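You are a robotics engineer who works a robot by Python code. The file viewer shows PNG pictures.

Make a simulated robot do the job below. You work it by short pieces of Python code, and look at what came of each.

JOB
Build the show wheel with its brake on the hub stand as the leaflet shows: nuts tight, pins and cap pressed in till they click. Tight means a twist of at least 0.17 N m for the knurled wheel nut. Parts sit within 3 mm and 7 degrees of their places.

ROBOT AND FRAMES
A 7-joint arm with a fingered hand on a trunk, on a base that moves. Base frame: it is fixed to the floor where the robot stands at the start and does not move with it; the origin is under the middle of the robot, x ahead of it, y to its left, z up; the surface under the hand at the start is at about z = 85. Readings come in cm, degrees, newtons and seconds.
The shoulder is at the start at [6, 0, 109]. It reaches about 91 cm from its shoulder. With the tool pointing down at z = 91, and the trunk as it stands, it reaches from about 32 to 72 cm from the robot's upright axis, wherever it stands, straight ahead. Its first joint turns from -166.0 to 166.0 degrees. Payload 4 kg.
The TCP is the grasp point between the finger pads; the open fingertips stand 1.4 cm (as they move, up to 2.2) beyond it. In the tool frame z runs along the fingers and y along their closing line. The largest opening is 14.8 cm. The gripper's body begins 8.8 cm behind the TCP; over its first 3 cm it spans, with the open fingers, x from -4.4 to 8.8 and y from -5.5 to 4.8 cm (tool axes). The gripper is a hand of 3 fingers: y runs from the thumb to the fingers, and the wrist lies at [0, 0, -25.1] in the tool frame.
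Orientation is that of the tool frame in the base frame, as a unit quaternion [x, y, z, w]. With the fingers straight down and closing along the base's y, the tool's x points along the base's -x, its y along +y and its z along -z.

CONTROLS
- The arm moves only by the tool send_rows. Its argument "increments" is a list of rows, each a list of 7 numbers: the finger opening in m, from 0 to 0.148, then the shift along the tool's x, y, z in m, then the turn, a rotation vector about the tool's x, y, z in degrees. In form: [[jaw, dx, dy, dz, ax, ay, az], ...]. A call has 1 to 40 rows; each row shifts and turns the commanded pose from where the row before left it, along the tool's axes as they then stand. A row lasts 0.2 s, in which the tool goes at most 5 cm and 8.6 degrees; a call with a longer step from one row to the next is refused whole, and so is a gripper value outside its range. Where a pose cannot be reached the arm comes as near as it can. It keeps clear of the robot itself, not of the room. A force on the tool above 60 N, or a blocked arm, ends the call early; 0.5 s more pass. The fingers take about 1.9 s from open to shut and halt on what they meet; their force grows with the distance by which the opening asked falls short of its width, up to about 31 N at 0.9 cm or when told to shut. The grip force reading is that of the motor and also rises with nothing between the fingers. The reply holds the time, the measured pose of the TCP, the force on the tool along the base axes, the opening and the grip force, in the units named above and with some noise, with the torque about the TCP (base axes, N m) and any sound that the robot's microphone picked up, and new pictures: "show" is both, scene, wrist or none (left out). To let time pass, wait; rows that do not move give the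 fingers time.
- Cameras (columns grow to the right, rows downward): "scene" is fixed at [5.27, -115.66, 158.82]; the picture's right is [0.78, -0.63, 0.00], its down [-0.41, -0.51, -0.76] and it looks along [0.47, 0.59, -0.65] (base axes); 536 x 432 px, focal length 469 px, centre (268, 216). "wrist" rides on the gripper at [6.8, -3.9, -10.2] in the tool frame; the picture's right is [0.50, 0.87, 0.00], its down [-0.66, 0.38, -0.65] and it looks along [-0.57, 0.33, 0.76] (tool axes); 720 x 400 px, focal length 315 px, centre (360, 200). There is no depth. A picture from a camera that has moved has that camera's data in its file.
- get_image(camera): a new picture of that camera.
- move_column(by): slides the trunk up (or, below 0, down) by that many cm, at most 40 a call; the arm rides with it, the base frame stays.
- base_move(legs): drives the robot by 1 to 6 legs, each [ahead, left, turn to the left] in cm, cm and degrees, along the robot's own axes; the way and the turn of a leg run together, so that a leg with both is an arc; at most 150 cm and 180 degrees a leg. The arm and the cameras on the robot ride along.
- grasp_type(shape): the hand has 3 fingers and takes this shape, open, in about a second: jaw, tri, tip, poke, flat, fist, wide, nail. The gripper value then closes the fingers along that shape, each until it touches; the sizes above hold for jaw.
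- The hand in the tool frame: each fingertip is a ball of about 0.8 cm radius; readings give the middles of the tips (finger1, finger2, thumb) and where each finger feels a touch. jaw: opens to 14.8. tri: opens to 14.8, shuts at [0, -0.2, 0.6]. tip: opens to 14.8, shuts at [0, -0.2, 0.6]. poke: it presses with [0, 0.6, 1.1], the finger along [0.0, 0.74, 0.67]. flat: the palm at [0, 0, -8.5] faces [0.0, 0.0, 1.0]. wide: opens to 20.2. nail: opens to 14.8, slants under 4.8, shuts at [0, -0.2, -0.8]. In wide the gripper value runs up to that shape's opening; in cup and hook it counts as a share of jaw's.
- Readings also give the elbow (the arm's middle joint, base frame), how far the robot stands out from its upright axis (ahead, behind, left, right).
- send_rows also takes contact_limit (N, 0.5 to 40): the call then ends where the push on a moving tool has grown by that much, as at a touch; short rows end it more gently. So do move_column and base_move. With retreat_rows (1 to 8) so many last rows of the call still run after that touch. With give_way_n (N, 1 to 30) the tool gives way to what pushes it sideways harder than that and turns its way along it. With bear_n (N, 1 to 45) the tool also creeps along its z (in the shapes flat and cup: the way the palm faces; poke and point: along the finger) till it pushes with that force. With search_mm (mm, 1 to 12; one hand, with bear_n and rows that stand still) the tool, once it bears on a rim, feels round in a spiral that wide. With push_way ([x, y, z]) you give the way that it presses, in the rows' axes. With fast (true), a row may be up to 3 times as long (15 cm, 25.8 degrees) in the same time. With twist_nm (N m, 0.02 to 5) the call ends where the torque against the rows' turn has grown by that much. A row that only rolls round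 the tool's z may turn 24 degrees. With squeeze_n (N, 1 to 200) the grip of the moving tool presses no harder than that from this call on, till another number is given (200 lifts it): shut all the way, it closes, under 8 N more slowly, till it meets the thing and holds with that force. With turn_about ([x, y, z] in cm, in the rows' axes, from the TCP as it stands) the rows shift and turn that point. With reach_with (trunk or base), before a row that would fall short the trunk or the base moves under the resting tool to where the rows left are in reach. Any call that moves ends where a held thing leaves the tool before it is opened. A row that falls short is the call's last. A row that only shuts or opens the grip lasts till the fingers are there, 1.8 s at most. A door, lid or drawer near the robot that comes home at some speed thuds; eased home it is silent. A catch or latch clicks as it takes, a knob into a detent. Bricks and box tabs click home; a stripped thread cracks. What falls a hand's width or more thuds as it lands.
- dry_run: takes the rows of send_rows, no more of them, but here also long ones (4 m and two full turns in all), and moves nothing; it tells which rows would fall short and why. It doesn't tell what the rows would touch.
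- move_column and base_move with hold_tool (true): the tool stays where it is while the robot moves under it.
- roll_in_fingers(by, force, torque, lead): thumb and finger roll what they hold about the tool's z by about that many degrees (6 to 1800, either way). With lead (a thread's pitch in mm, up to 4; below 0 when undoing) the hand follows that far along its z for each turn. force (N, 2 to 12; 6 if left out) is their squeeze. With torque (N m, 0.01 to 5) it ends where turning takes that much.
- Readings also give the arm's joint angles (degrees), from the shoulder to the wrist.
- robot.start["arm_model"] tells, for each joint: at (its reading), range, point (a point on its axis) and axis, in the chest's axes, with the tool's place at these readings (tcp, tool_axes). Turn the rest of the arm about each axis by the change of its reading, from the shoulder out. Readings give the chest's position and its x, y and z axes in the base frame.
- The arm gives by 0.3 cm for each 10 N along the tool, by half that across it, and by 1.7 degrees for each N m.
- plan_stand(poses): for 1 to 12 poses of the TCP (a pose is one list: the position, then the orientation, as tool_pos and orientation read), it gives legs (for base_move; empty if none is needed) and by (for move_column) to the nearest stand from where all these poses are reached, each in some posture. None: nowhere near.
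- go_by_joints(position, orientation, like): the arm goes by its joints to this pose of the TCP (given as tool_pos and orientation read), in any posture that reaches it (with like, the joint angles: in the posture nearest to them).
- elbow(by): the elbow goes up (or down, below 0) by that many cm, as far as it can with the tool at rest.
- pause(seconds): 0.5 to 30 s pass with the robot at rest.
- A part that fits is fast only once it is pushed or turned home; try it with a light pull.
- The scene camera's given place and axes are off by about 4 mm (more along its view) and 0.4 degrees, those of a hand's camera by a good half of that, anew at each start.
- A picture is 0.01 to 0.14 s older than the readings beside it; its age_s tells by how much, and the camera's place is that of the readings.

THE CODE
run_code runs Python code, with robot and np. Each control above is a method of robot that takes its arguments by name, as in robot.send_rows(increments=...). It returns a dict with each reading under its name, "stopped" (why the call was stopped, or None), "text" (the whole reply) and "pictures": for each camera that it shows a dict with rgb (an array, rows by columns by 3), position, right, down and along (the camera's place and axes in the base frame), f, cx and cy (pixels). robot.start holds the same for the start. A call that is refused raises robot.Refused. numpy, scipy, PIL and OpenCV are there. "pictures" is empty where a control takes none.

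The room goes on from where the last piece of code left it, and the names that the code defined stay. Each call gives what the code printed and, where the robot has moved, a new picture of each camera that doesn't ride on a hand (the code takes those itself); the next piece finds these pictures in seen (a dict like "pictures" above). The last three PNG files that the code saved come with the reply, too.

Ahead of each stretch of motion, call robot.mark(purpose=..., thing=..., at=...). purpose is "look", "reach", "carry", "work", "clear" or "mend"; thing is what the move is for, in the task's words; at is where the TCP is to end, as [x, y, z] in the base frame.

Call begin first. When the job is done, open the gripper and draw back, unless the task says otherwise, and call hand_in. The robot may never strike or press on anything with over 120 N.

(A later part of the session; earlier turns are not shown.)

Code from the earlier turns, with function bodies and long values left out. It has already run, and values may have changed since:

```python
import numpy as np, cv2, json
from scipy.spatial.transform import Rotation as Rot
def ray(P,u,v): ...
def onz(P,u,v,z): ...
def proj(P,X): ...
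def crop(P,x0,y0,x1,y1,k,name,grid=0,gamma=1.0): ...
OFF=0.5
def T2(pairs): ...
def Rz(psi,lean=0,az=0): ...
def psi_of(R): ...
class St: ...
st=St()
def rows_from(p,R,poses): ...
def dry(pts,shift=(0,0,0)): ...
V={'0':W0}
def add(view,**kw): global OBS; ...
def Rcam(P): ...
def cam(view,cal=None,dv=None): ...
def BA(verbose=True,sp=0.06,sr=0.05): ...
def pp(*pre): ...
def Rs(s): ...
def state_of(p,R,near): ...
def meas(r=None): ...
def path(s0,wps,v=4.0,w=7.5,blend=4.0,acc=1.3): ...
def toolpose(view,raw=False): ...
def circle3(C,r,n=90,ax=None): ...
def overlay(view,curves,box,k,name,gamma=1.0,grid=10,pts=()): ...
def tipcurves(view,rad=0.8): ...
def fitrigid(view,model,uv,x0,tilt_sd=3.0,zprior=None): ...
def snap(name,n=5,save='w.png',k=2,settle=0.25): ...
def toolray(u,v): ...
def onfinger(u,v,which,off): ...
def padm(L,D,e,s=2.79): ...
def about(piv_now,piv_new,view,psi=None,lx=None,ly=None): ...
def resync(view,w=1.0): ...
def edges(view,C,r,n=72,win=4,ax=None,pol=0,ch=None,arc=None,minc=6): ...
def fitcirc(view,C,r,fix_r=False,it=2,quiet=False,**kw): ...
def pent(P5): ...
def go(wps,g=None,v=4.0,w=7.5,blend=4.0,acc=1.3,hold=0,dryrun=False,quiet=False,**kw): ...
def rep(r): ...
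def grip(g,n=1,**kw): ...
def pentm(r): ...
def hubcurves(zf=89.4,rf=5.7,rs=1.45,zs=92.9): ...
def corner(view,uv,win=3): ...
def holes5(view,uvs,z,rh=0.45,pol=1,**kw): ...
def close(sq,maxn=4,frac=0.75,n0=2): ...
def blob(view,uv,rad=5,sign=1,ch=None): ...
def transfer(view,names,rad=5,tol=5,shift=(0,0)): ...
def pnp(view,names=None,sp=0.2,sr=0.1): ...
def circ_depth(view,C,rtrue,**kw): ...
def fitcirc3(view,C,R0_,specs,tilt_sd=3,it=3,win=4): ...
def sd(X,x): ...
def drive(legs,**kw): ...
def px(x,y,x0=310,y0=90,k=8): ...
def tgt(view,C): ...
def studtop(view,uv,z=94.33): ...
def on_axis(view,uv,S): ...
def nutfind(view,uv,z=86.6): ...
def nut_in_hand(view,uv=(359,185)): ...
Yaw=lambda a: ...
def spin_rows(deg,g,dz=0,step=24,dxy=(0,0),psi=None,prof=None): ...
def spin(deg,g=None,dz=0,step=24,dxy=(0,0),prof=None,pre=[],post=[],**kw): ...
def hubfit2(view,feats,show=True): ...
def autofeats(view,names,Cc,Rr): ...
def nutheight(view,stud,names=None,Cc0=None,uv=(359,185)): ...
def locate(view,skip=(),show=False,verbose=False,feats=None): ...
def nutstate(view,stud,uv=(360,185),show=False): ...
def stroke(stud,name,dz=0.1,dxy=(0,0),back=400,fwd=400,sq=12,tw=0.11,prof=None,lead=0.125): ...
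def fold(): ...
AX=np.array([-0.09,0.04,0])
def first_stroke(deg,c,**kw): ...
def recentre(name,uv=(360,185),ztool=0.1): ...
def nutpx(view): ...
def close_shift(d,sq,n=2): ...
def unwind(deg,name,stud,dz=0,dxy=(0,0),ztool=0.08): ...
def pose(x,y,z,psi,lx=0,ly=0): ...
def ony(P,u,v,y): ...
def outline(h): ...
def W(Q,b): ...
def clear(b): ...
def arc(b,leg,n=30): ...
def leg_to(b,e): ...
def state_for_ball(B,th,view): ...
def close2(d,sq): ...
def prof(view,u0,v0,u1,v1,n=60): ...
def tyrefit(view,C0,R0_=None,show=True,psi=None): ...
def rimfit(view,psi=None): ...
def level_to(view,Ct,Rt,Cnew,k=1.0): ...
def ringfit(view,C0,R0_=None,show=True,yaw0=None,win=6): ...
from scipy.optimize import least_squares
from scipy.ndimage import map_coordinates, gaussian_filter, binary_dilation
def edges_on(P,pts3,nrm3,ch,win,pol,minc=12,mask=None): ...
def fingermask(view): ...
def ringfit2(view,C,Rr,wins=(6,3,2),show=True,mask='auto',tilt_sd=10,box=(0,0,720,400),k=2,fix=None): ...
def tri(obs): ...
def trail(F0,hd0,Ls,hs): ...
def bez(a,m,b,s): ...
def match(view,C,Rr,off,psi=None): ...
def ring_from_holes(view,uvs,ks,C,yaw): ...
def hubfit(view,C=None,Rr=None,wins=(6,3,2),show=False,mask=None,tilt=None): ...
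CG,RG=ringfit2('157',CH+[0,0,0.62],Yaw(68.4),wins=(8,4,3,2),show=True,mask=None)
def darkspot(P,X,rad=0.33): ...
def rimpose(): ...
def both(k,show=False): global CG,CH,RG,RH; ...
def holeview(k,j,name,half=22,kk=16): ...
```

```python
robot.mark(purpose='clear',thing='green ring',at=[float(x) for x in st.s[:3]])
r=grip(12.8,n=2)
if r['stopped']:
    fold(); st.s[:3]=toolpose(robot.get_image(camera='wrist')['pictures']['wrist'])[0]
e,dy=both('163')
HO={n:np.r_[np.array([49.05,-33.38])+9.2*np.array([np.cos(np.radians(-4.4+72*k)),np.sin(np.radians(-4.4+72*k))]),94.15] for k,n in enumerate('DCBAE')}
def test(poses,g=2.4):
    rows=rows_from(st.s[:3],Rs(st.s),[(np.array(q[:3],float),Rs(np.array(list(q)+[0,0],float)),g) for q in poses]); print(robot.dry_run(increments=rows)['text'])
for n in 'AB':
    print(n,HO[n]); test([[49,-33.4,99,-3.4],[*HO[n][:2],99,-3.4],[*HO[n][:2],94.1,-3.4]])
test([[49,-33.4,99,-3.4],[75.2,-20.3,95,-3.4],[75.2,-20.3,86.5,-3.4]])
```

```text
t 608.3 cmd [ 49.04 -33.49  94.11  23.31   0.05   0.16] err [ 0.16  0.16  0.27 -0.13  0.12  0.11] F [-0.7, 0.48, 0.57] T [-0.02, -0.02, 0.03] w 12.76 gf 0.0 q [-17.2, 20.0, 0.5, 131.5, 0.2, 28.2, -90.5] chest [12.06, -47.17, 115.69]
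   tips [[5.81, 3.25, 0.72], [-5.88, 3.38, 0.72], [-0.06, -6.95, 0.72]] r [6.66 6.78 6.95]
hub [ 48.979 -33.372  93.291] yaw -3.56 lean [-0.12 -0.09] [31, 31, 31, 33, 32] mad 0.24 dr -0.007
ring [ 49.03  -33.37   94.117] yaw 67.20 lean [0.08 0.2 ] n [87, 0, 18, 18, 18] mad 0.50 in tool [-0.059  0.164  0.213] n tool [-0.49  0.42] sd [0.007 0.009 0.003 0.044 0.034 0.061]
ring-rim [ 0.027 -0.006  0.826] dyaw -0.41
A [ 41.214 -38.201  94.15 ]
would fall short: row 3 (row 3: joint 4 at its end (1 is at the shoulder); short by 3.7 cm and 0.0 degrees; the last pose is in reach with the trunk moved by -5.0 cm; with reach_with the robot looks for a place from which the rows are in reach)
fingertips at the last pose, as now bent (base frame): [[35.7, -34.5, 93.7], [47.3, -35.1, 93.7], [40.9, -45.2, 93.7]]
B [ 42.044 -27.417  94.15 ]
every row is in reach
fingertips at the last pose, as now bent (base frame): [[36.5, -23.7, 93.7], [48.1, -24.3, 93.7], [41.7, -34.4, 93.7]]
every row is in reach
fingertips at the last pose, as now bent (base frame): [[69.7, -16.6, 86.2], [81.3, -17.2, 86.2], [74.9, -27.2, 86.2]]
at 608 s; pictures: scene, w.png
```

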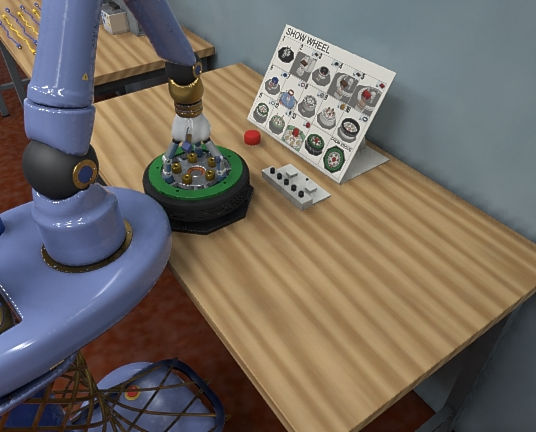

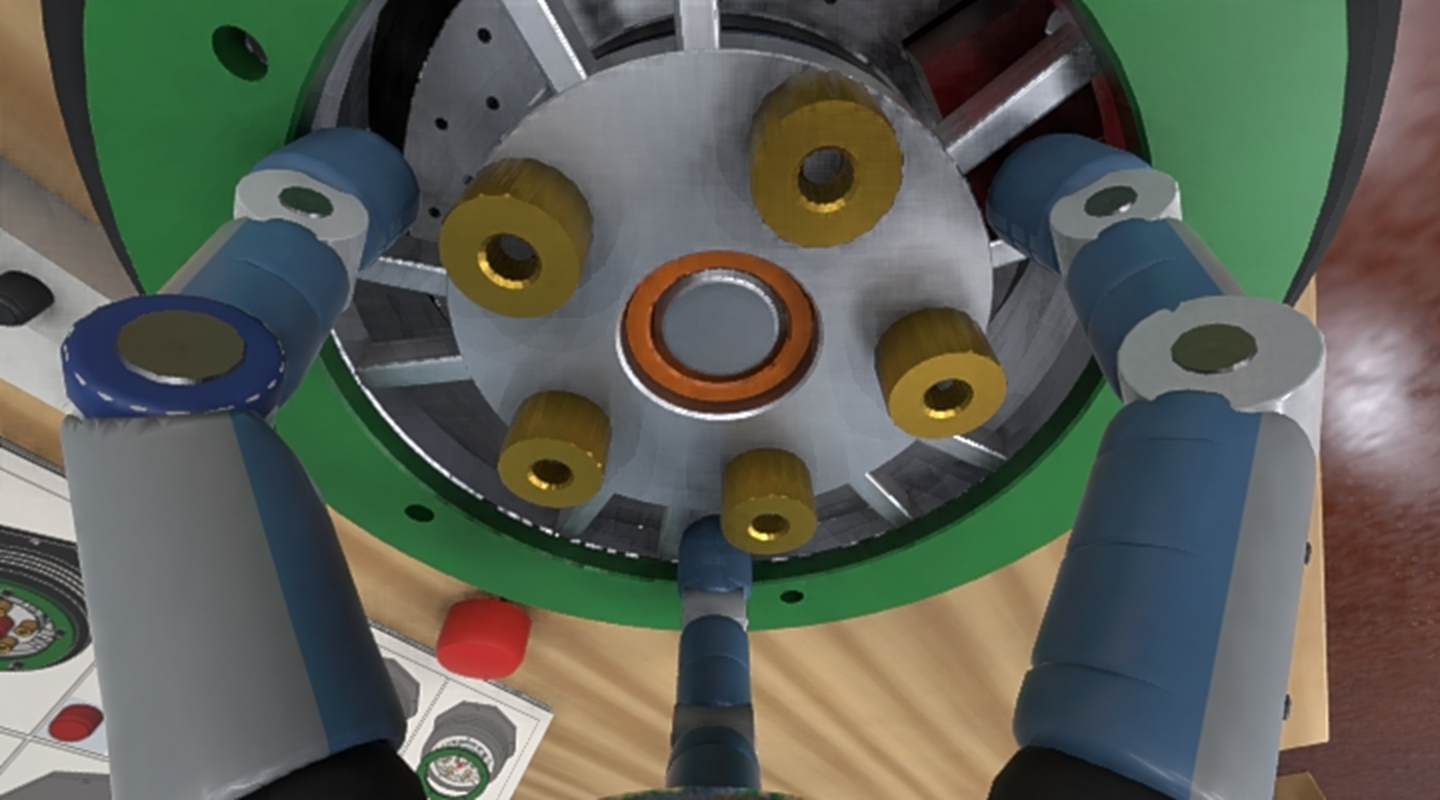

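```python
PINS=[np.array([67.62,-50.64])+3.0*i*np.array([np.cos(np.radians(86.5)),np.sin(np.radians(86.5))]) for i in range(5)]
PSI=-3.5; T=PINS[0]-Rz(PSI).apply(AX)[:2]
robot.mark(purpose='reach',thing='pin 1',at=[float(T[0]),float(T[1]),89.0])
go([[None,None,97.6,22,0,0],[62,-45.5,97.3,4,0,0],[T[0],T[1],93,PSI,0,0],[T[0],T[1],89.0,PSI,0,0]],g=[12.8,2.6,2.6,2.6],v=3.5,w=6,acc=0.9,blend=[1.0,4,2.5],hold=1)
print(st.last['fingertips'])
snap('164'); crop(V['164'],240,100,480,300,6,'c.png',grid=0,gamma=0.7)
```

```text
t 611.3 cmd [ 67.53 -50.67  89.    -3.5    0.     0.  ] err [0.15 0.15 0.28 0.29 0.23 0.11] F [1.2, -0.1, 0.1] T [-0.02, -0.03, -0.02] w 2.6 gf 0.0 q [4.5, 45.1, -7.4, 95.6, 8.7, 39.6, -98.0] chest [12.07, -47.18, 115.67]
[[1.79, 0.94, -0.86], [-1.77, 0.99, -0.8], [0.02, -2.1, -0.79]]
at 611 s; pictures: scene, w.png, c.png
```

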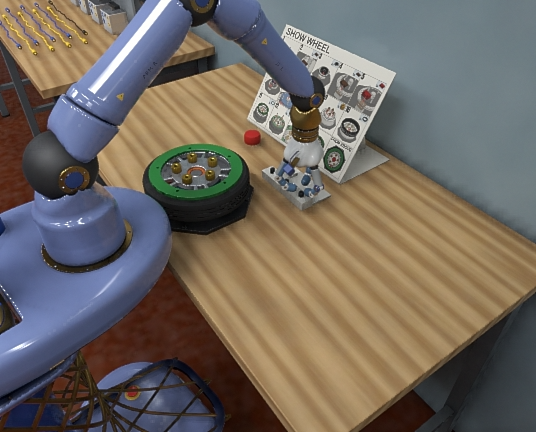

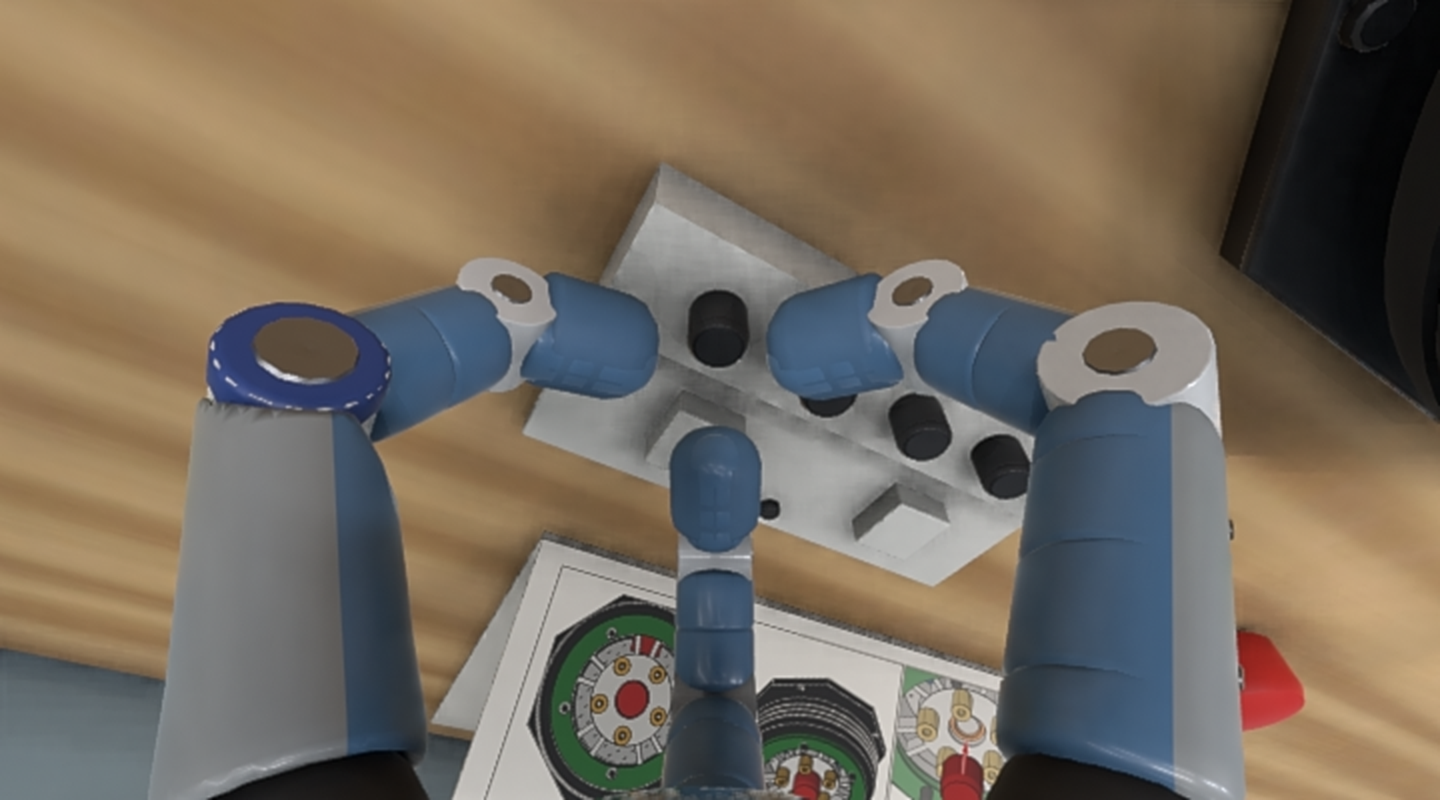

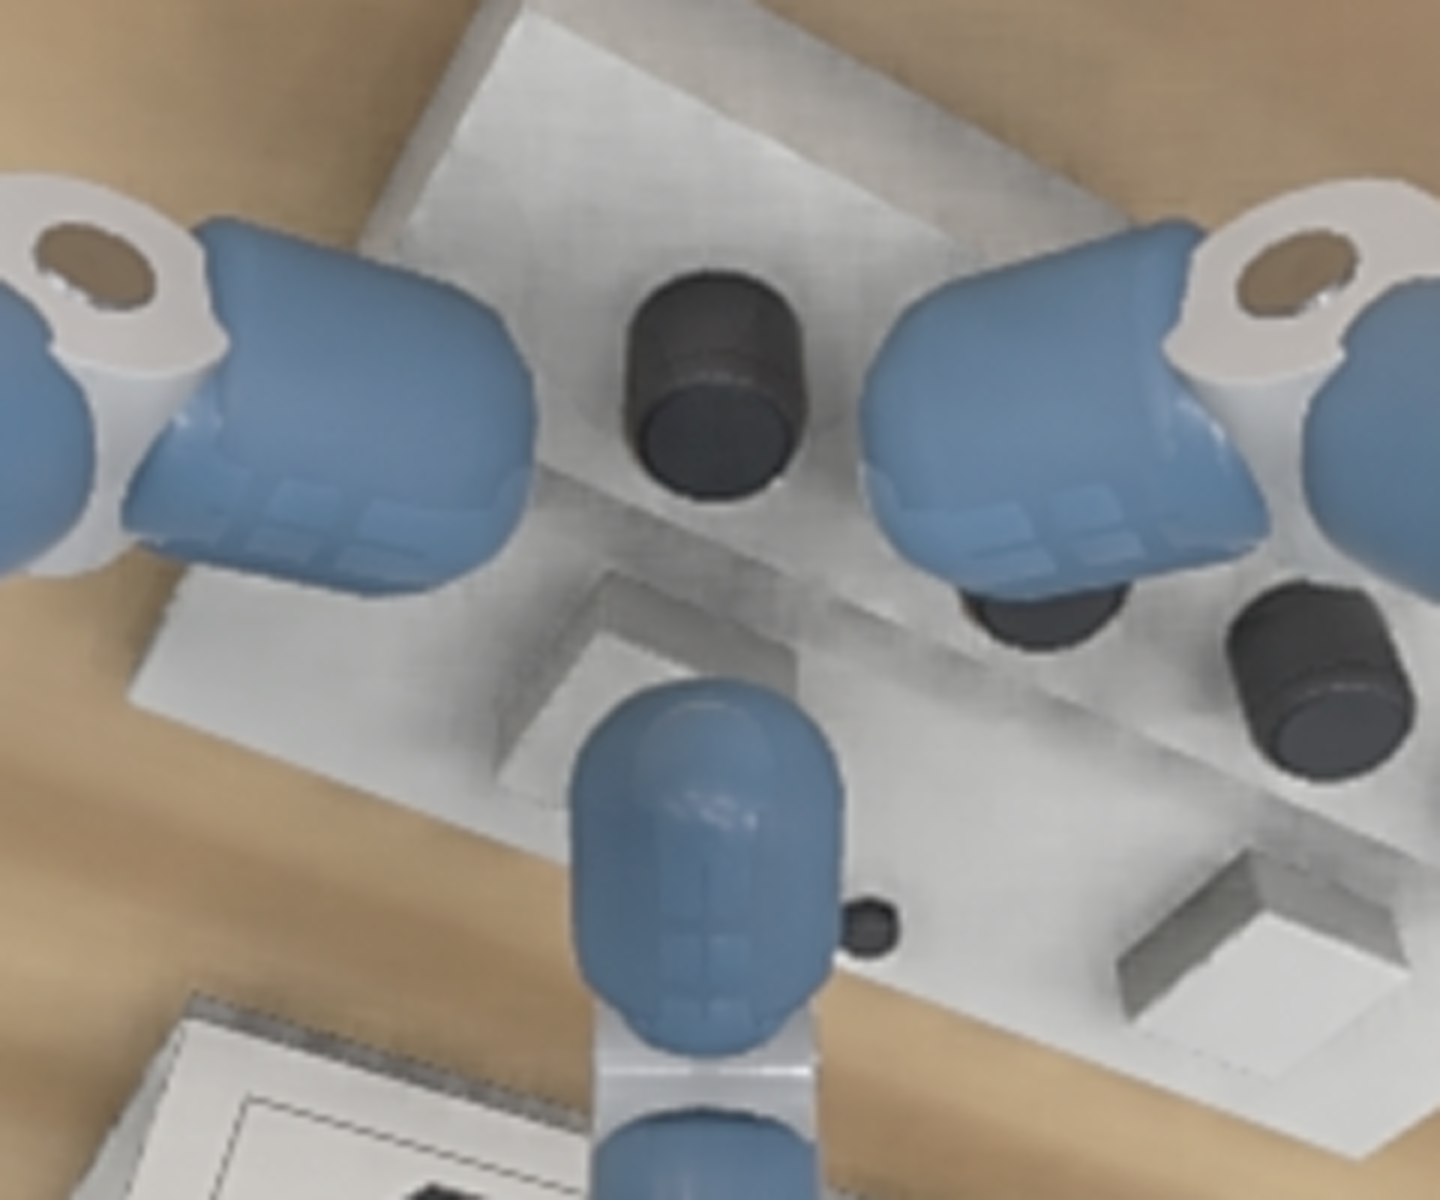

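```python
P=cam('164'); p,R=toolpose('164')
for z in (88.2,88.35,88.5):
    a=[onz(P,*q,z) for q in [(359.5,172.8),(462.3,222.0),(503.5,241)]]; print(z,np.round(a[0],3),np.linalg.norm(a[1]-a[0])/2,np.linalg.norm(a[2]-a[0])/3)
from scipy.spatial import ConvexHull
TT=np.radians(np.arange(0,360,7.5)); EE=np.stack([np.cos(TT),np.sin(TT),0*TT],1)
def pin_pts(X,Rr,r,h,rt,c): return X+Rr.apply(np.vstack([rt*EE,r*EE+[0,0,-c],r*EE+[0,0,-h]]))
def sil_edges(P,hull,win,lo=0,hi=1e9):
    g=P['f32'].mean(2); c=hull.mean(0); out=[]
    L=np.r_[0,np.cumsum(np.linalg.norm(np.diff(np.vstack([hull,hull[:1]]),axis=0),axis=1))]; H=np.vstack([hull,hull[:1]])
    f=lambda t:np.array([np.interp(t%L[-1],L,H[:,0]),np.interp(t%L[-1],L,H[:,1])])
    s=np.arange(-win-2,win+2.01,0.25)
    for t in np.arange(0,L[-1],1.5):
        q=f(t); tg=f(t+1)-f(t-1); n=np.array([tg[1],-tg[0]])/np.linalg.norm(tg); n*=np.sign(n@(q-c)); Q=q+s[:,None]*n
        pr=map_coordinates(g,[Q[:,1]-OFF,Q[:,0]-OFF],order=1); gr=np.gradient(gaussian_filter(pr,2.0),0.25); j=np.argmax(gr[8:-8])+8
        if gr[j]<6 or j in (8,len(s)-9): continue
        out.append(q+(s[j]+0.125*(gr[j-1]-gr[j+1])/(gr[j-1]-2*gr[j]+gr[j+1]-1e-9))*n)
    return np.array(out)
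def sil_res(uv,pts):
    h=ConvexHull(uv); return (pts@h.equations[:,:2].T+h.equations[:,2]).max(1)
def pinfit(view,X,shape=None,wins=(6,3,2),zsd=0.001,show=False):
    P=cam(view); x=np.r_[X,PINSH if shape is None else shape]; x0=x.copy(); sd=np.r_[1,1,zsd,[1e-4]*4 if shape is None else [0.1,0.2,0.05,0.05]]
    for win in wins:
        uv=proj(P,pin_pts(x[:3],Rot.identity(),*x[3:])); pts=sil_edges(P,uv[ConvexHull(uv).vertices],win)
        s=least_squares(lambda y:np.r_[sil_res(proj(P,pin_pts(y[:3],Rot.identity(),*y[3:])),pts)/0.3,(y-x0)/sd],x,loss='soft_l1'); x=s.x
    p,R=toolpose(view); print('pin',np.round(x,3),len(pts),'mad %.2f'%np.median(np.abs(s.fun)),'in tool',np.round(R.inv().apply(x[:3]-p),3))
    if show:
        c=proj(P,x[:3]).astype(int); overlay(view,list(pin_pts(x[:3],Rot.identity(),*x[3:]).reshape(3,-1,3)),(c[0]-40,c[1]-45,c[0]+40,c[1]+35),10,'c.png',grid=0,gamma=0.6)
    return x
x=pinfit('164',onz(P,359.5,172.8,88.35),[0.65,1.2,0.53,0.2],show=True)
```

```text
88.2 [ 67.788 -50.495  88.2  ] 3.0434433527028246 3.006846776626182
88.35 [ 67.689 -50.545  88.35 ] 3.0029095906205625 2.9668004219755066
88.5 [ 67.591 -50.596  88.5  ] 2.9623758285383013 2.9267540673248287
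pin [ 67.713 -50.551  88.35    0.685   1.211   0.597   0.239] 76 mad 0.26 in tool [-0.058  0.155  0.961]
at 611 s; pictures: c.png
```

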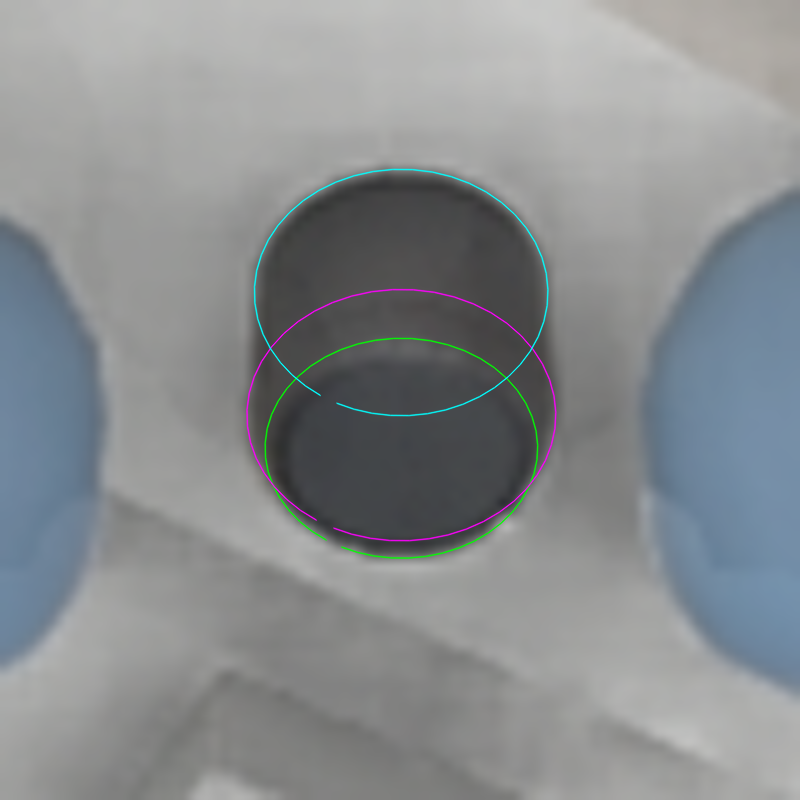

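```python
PINSH=[0.685,1.21,0.6,0.24]
x=pinfit('164',onz(P,359.5,172.8,88.3))
s=about(p+R.apply([-0.09,0.04,-1.15]),x[:3],'164'); print(s)
robot.mark(purpose='reach',thing='pin 1',at=[float(v) for v in s[:3]])
s1=s.copy(); s1[2]+=1.2
go([list(s1),list(s)],v=0.6,acc=0.2,blend=0.4,contact_limit=4,hold=1)
snap('165'); p,R=toolpose('165'); x=pinfit('165',x[:3],zsd=0.2,wins=(4,3,2))
```

```text
pin [ 67.742 -50.537  88.3     0.685   1.21    0.6     0.24 ] 76 mad 0.27 in tool [-0.086  0.171  1.012]
[ 67.542 -50.534  86.839  -3.5     0.      0.   ]
t 613.1 cmd [ 67.54 -50.53  86.84  -3.5    0.     0.  ] err [ 0.04 -0.03  0.4   0.29  0.35  0.1 ] F [-0.2, 0.3, -0.3] T [0.0, 0.02, 0.02] w 2.64 gf 0.0 q [4.8, 47.3, -6.8, 96.0, 8.8, 37.0, -98.1] chest [12.07, -47.18, 115.67]
pin [ 67.766 -50.565  88.42    0.685   1.21    0.6     0.24 ] 85 mad 0.59 in tool [-0.243  0.103 -1.156]
at 613 s; pictures: scene, w.png
```

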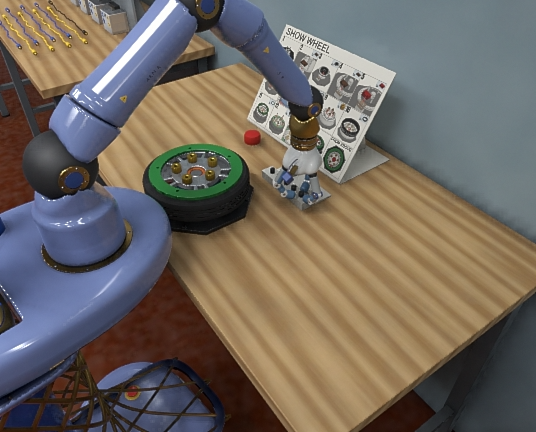

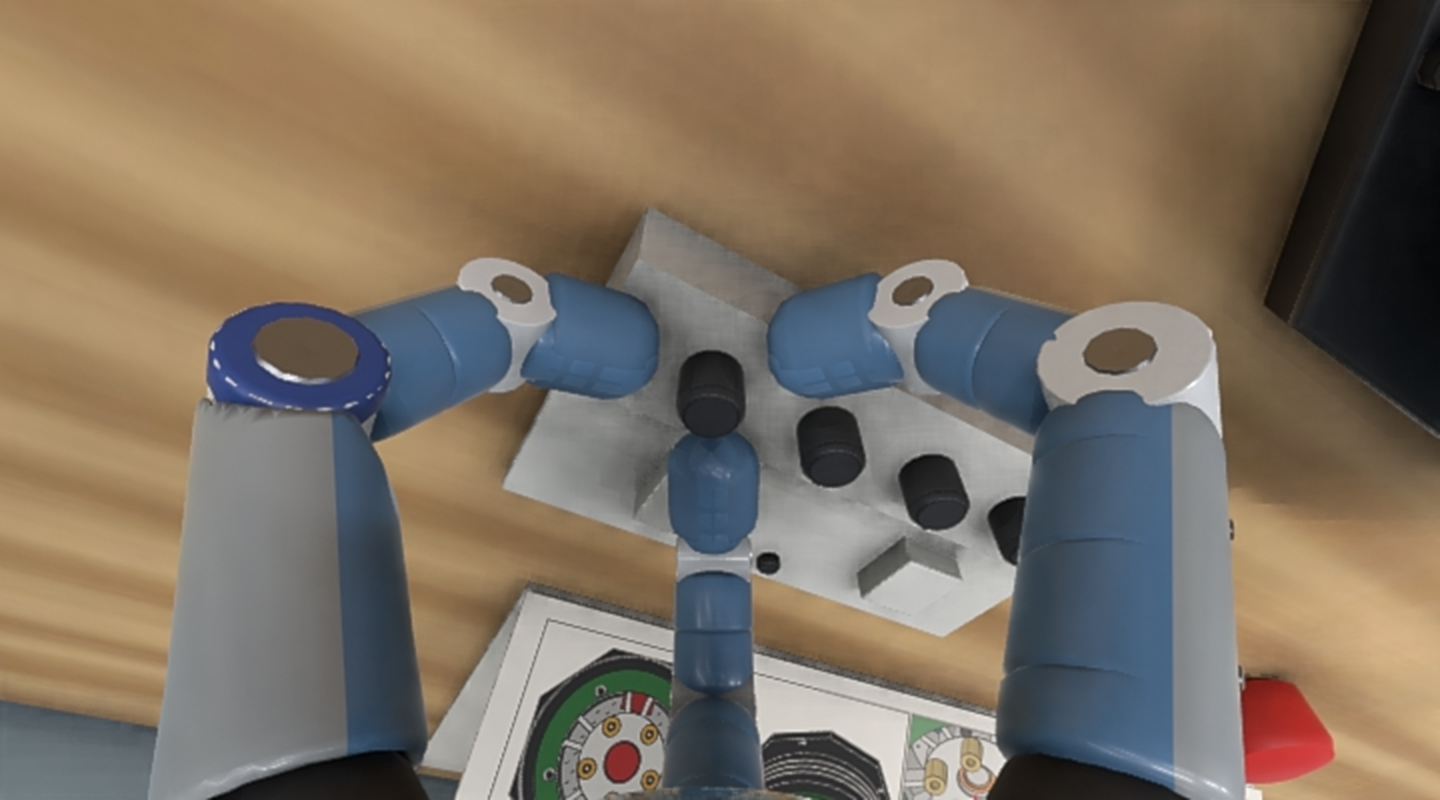

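```python
def pinch(dt,sq=6):
    dt=np.array(dt,float); r=robot.send_rows(increments=[[0.021,*(dt/100),0,0,0],[0,0,0,0,0,0,0]],squeeze_n=sq); st.s[:3]+=Rs(st.s).apply(dt); st.g=0; st.last=r; rep(r); print('   tips',r['fingertips']); return r
r=pinch([-0.16,0.06,0.04])
snap('166'); crop(V['166'],290,130,430,260,9,'c.png',grid=0,gamma=0.6)
```

```text
t 614.4 cmd [ 67.71 -50.48  86.8   -3.5    0.     0.  ] err [0.01 0.02 0.38 0.29 0.35 0.1 ] F [0.0, 0.2, -0.5] T [-0.01, -0.01, 0.02] w 1.2 gf 5.9 q [4.8, 47.5, -6.8, 95.6, 8.8, 37.1, -98.0] chest [12.08, -47.18, 115.67]
    {'touch': [[0.76, 0.37, -0.94], [-0.54, 0.25, -0.86], [0.01, -0.69, -0.9]]}
   tips [[1.11, 0.66, -0.91], [-1.13, 0.65, -0.84], [-0.03, -1.35, -0.94]]
at 614 s; pictures: scene, w.png, c.png
```

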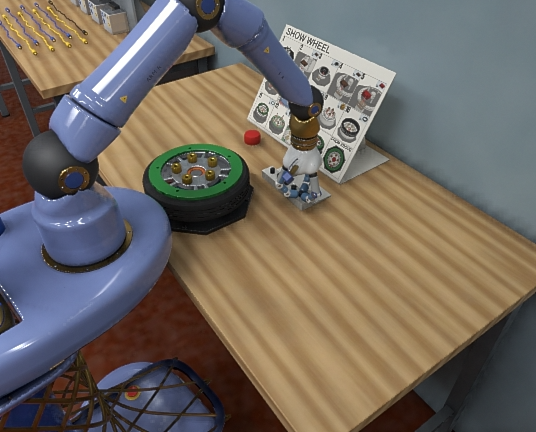

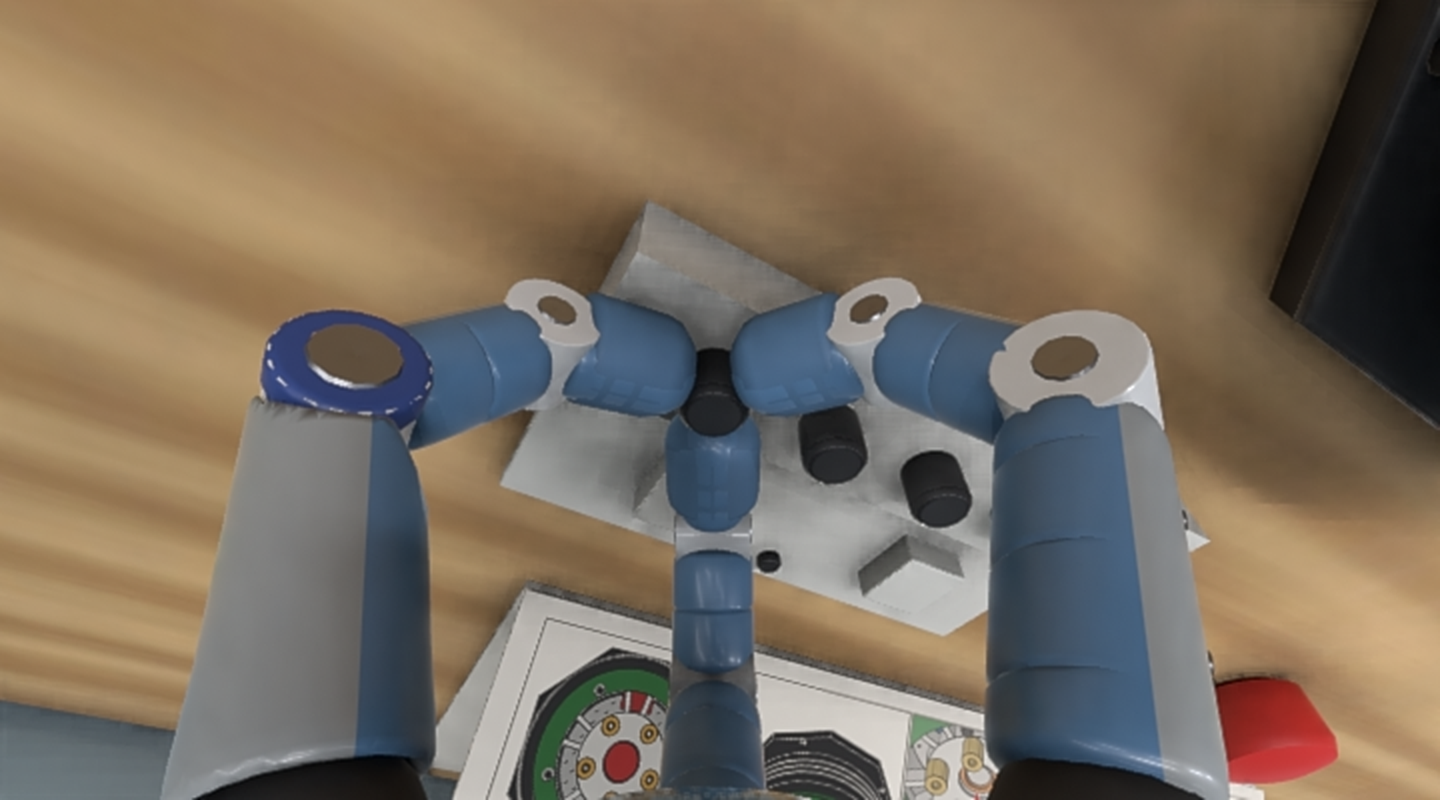

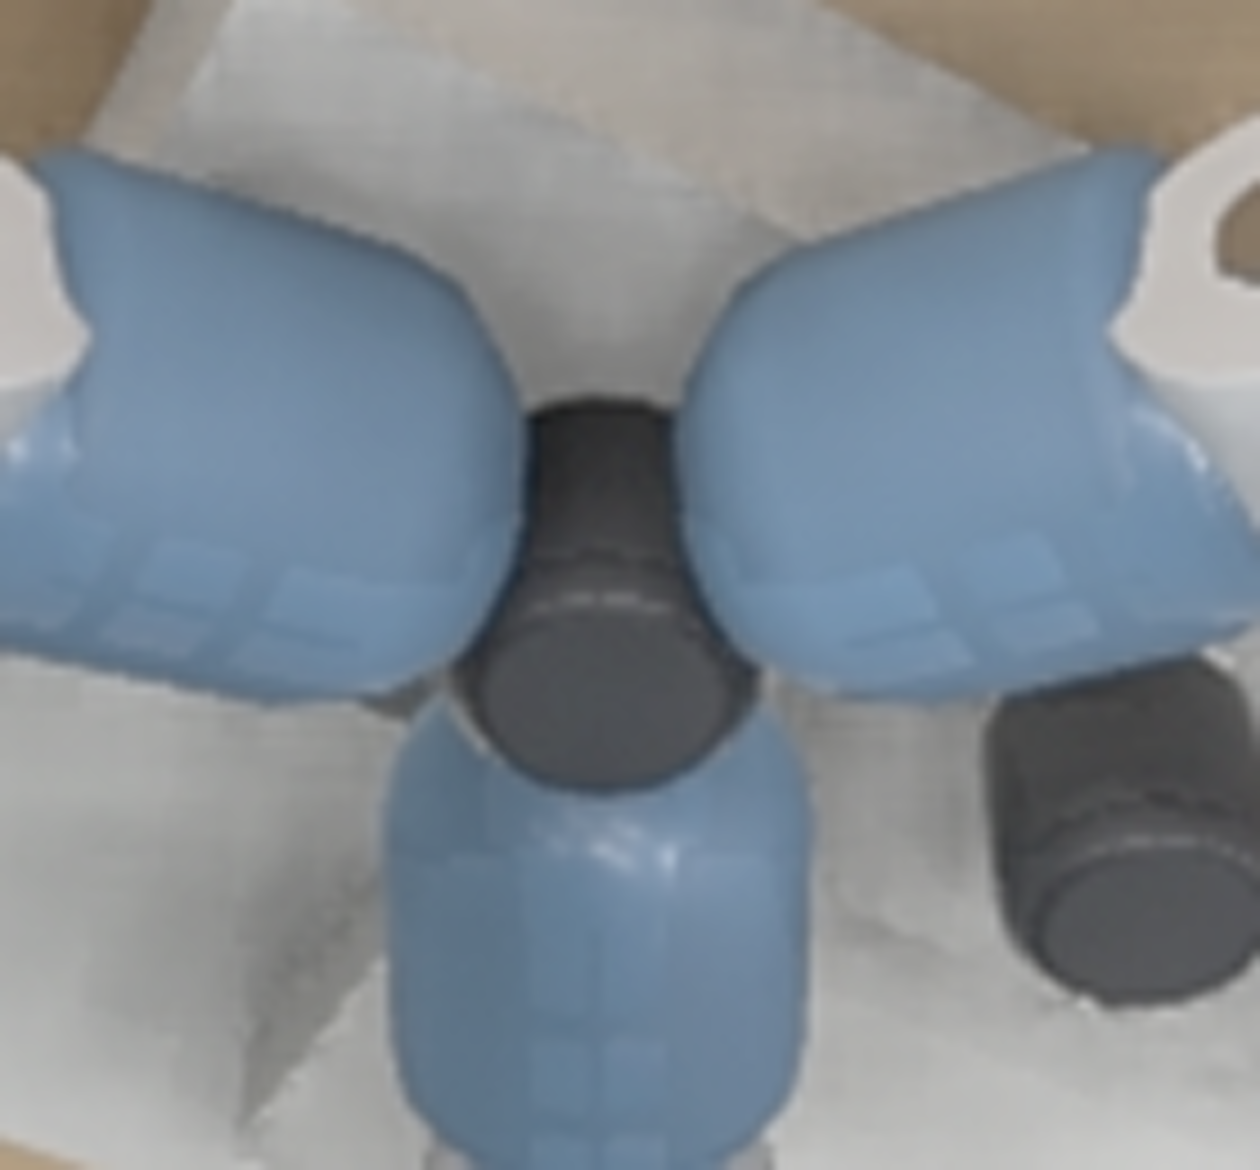

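```python
robot.mark(purpose='carry',thing='pin 1',at=[float(v) for v in HO['D']])
go([[None,None,89.9,None,None,None]],v=0.8,acc=0.3)
snap('167'); crop(V['167'],290,110,430,240,9,'c.png',grid=10,gamma=0.6)
```

```text
t 615.9 cmd [ 67.71 -50.48  89.9   -3.5    0.     0.  ] err [0.07 0.07 0.36 0.29 0.35 0.1 ] F [0.4, -0.6, 0.7] T [0.01, 0.05, -0.02] w 1.16 gf 5.3 q [4.4, 43.9, -7.2, 95.7, 8.0, 40.6, -97.2] chest [12.07, -47.17, 115.67]
    {'touch': [[0.7, 0.23, -0.84], [-0.59, 0.29, -0.92], [-0.01, -0.76, -0.9]]}
at 616 s; pictures: scene, w.png, c.png
```

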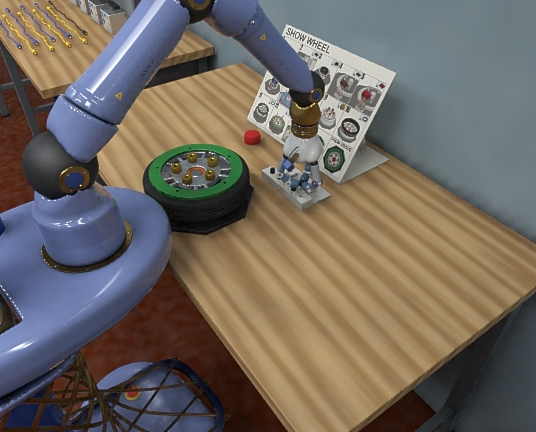

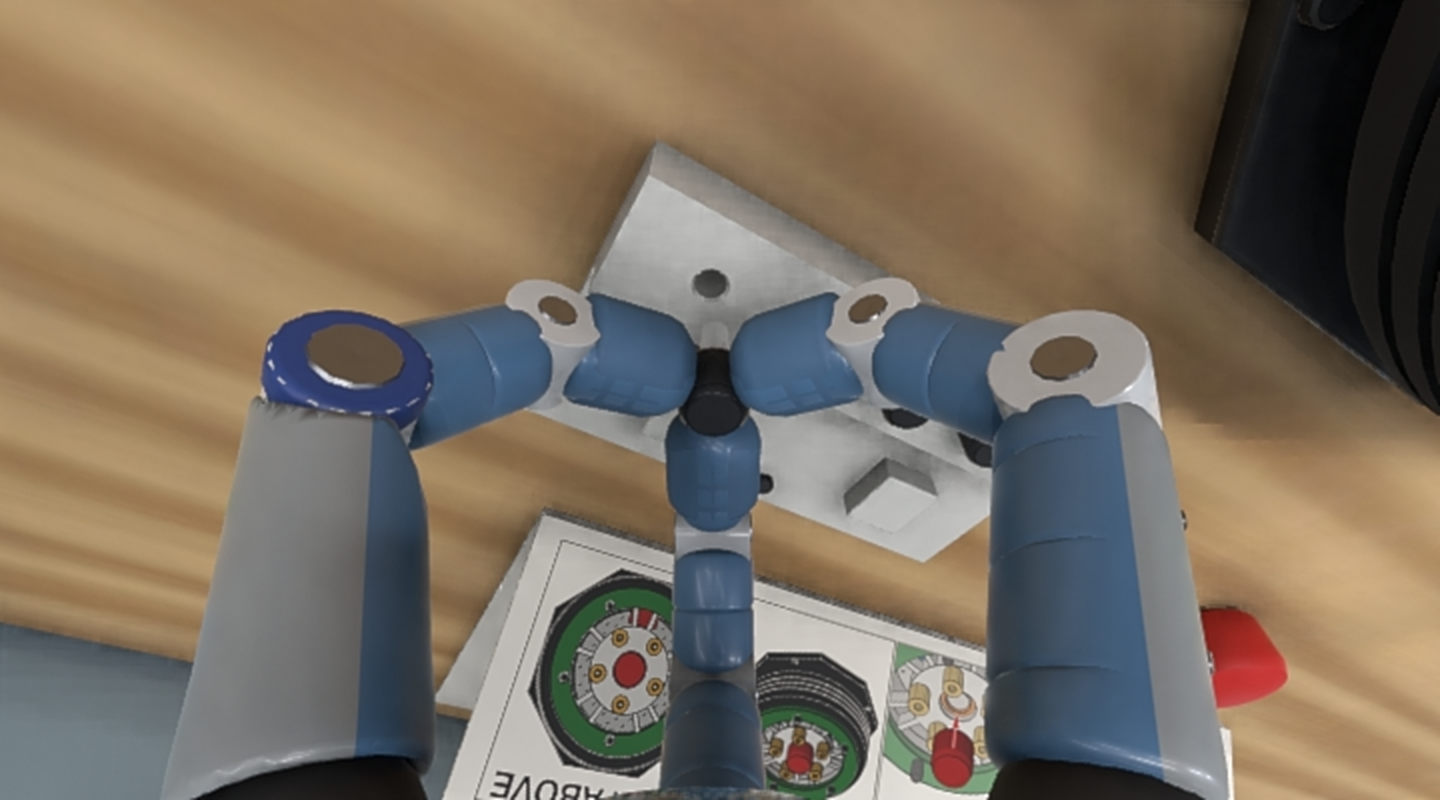

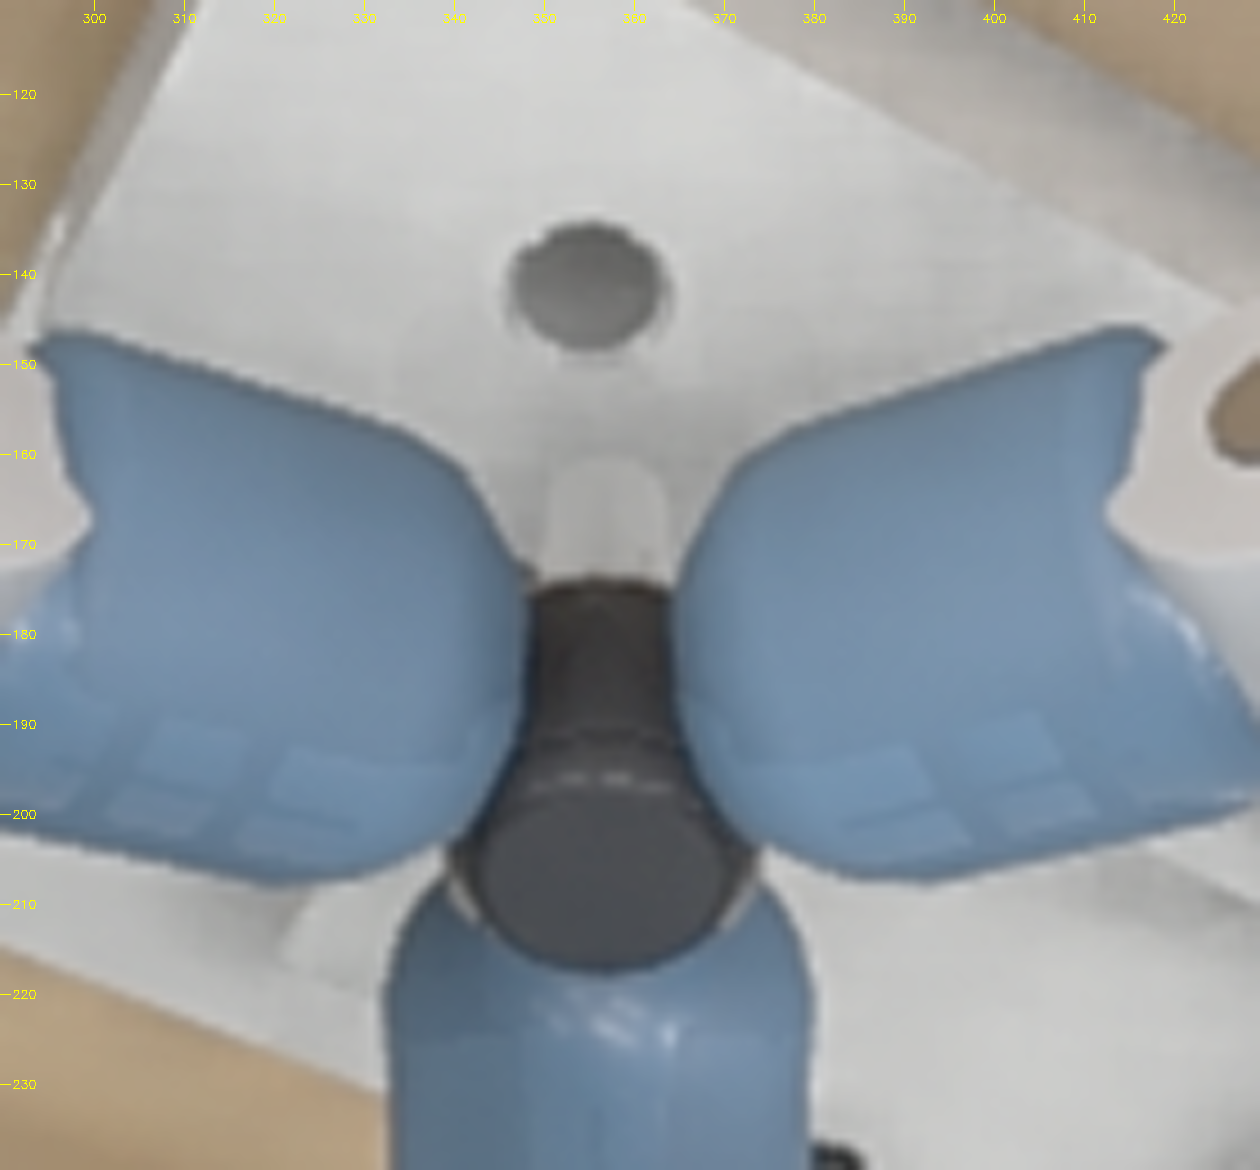

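```python
def tool_ray(view,uv,z):
    P=cam(view); p,R=toolpose(view); o=R.inv().apply(P['position']-p); d=R.inv().apply(ray(P,*uv)); return o+d*(z-o[2])/d[2]
for z in (-1.1,-1.15,-1.2): print('top',tool_ray('167',(356.7,206.6),z))
for z in (0,0.05,0.1): print('head bottom near edge',tool_ray('167',(357,173.8),z))
for z in (1.3,1.4,1.5,1.6): print('tip near edge',tool_ray('167',(357.1,160.3),z))
p,R=toolpose('167'); OFFS=p-st.s[:3]; print(OFFS)
def hover(n,dz=2.0): return HO[n]+[0,0,dz]-Rz(PSI).apply(AX)-[0.05,0.05,0.38]
h=hover('D')
go([[66.2,-47.5,96,None,None,None],[h[0],h[1],98.3,None,None,None],[h[0],h[1],h[2],None,None,None]],v=3.2,acc=0.8,blend=[4,1.6],hold=1)
snap('168'); crop(V['168'],290,100,430,230,9,'c.png',grid=10,gamma=0.6)
```

```text
top [-0.197  0.127 -1.1  ]
top [-0.157  0.105 -1.15 ]
top [-0.118  0.083 -1.2  ]
head bottom near edge [ 0.479 -0.255  0.   ]
head bottom near edge [ 0.447 -0.236  0.05 ]
head bottom near edge [ 0.415 -0.218  0.1  ]
tip near edge [ 0.281 -0.145  1.3  ]
tip near edge [ 0.223 -0.112  1.4  ]
tip near edge [ 0.164 -0.079  1.5  ]
tip near edge [ 0.106 -0.046  1.6  ]
[ 0.118 -0.072  0.316]
t 618.5 cmd [ 58.08 -34.17  95.77  -3.5    0.     0.  ] err [0.18 0.19 0.18 0.29 0.35 0.1 ] F [0.0, 0.0, 0.1] T [0.0, -0.03, -0.02] w 1.15 gf 5.6 q [-18.3, 27.6, -7.6, 113.6, 5.8, 38.8, -74.5] chest [12.07, -47.17, 115.69]
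    {'touch': [[0.68, 0.25, -0.98], [-0.55, 0.29, -0.91], [-0.03, -0.67, -0.87]]}
at 619 s; pictures: scene, w.png, c.png
```

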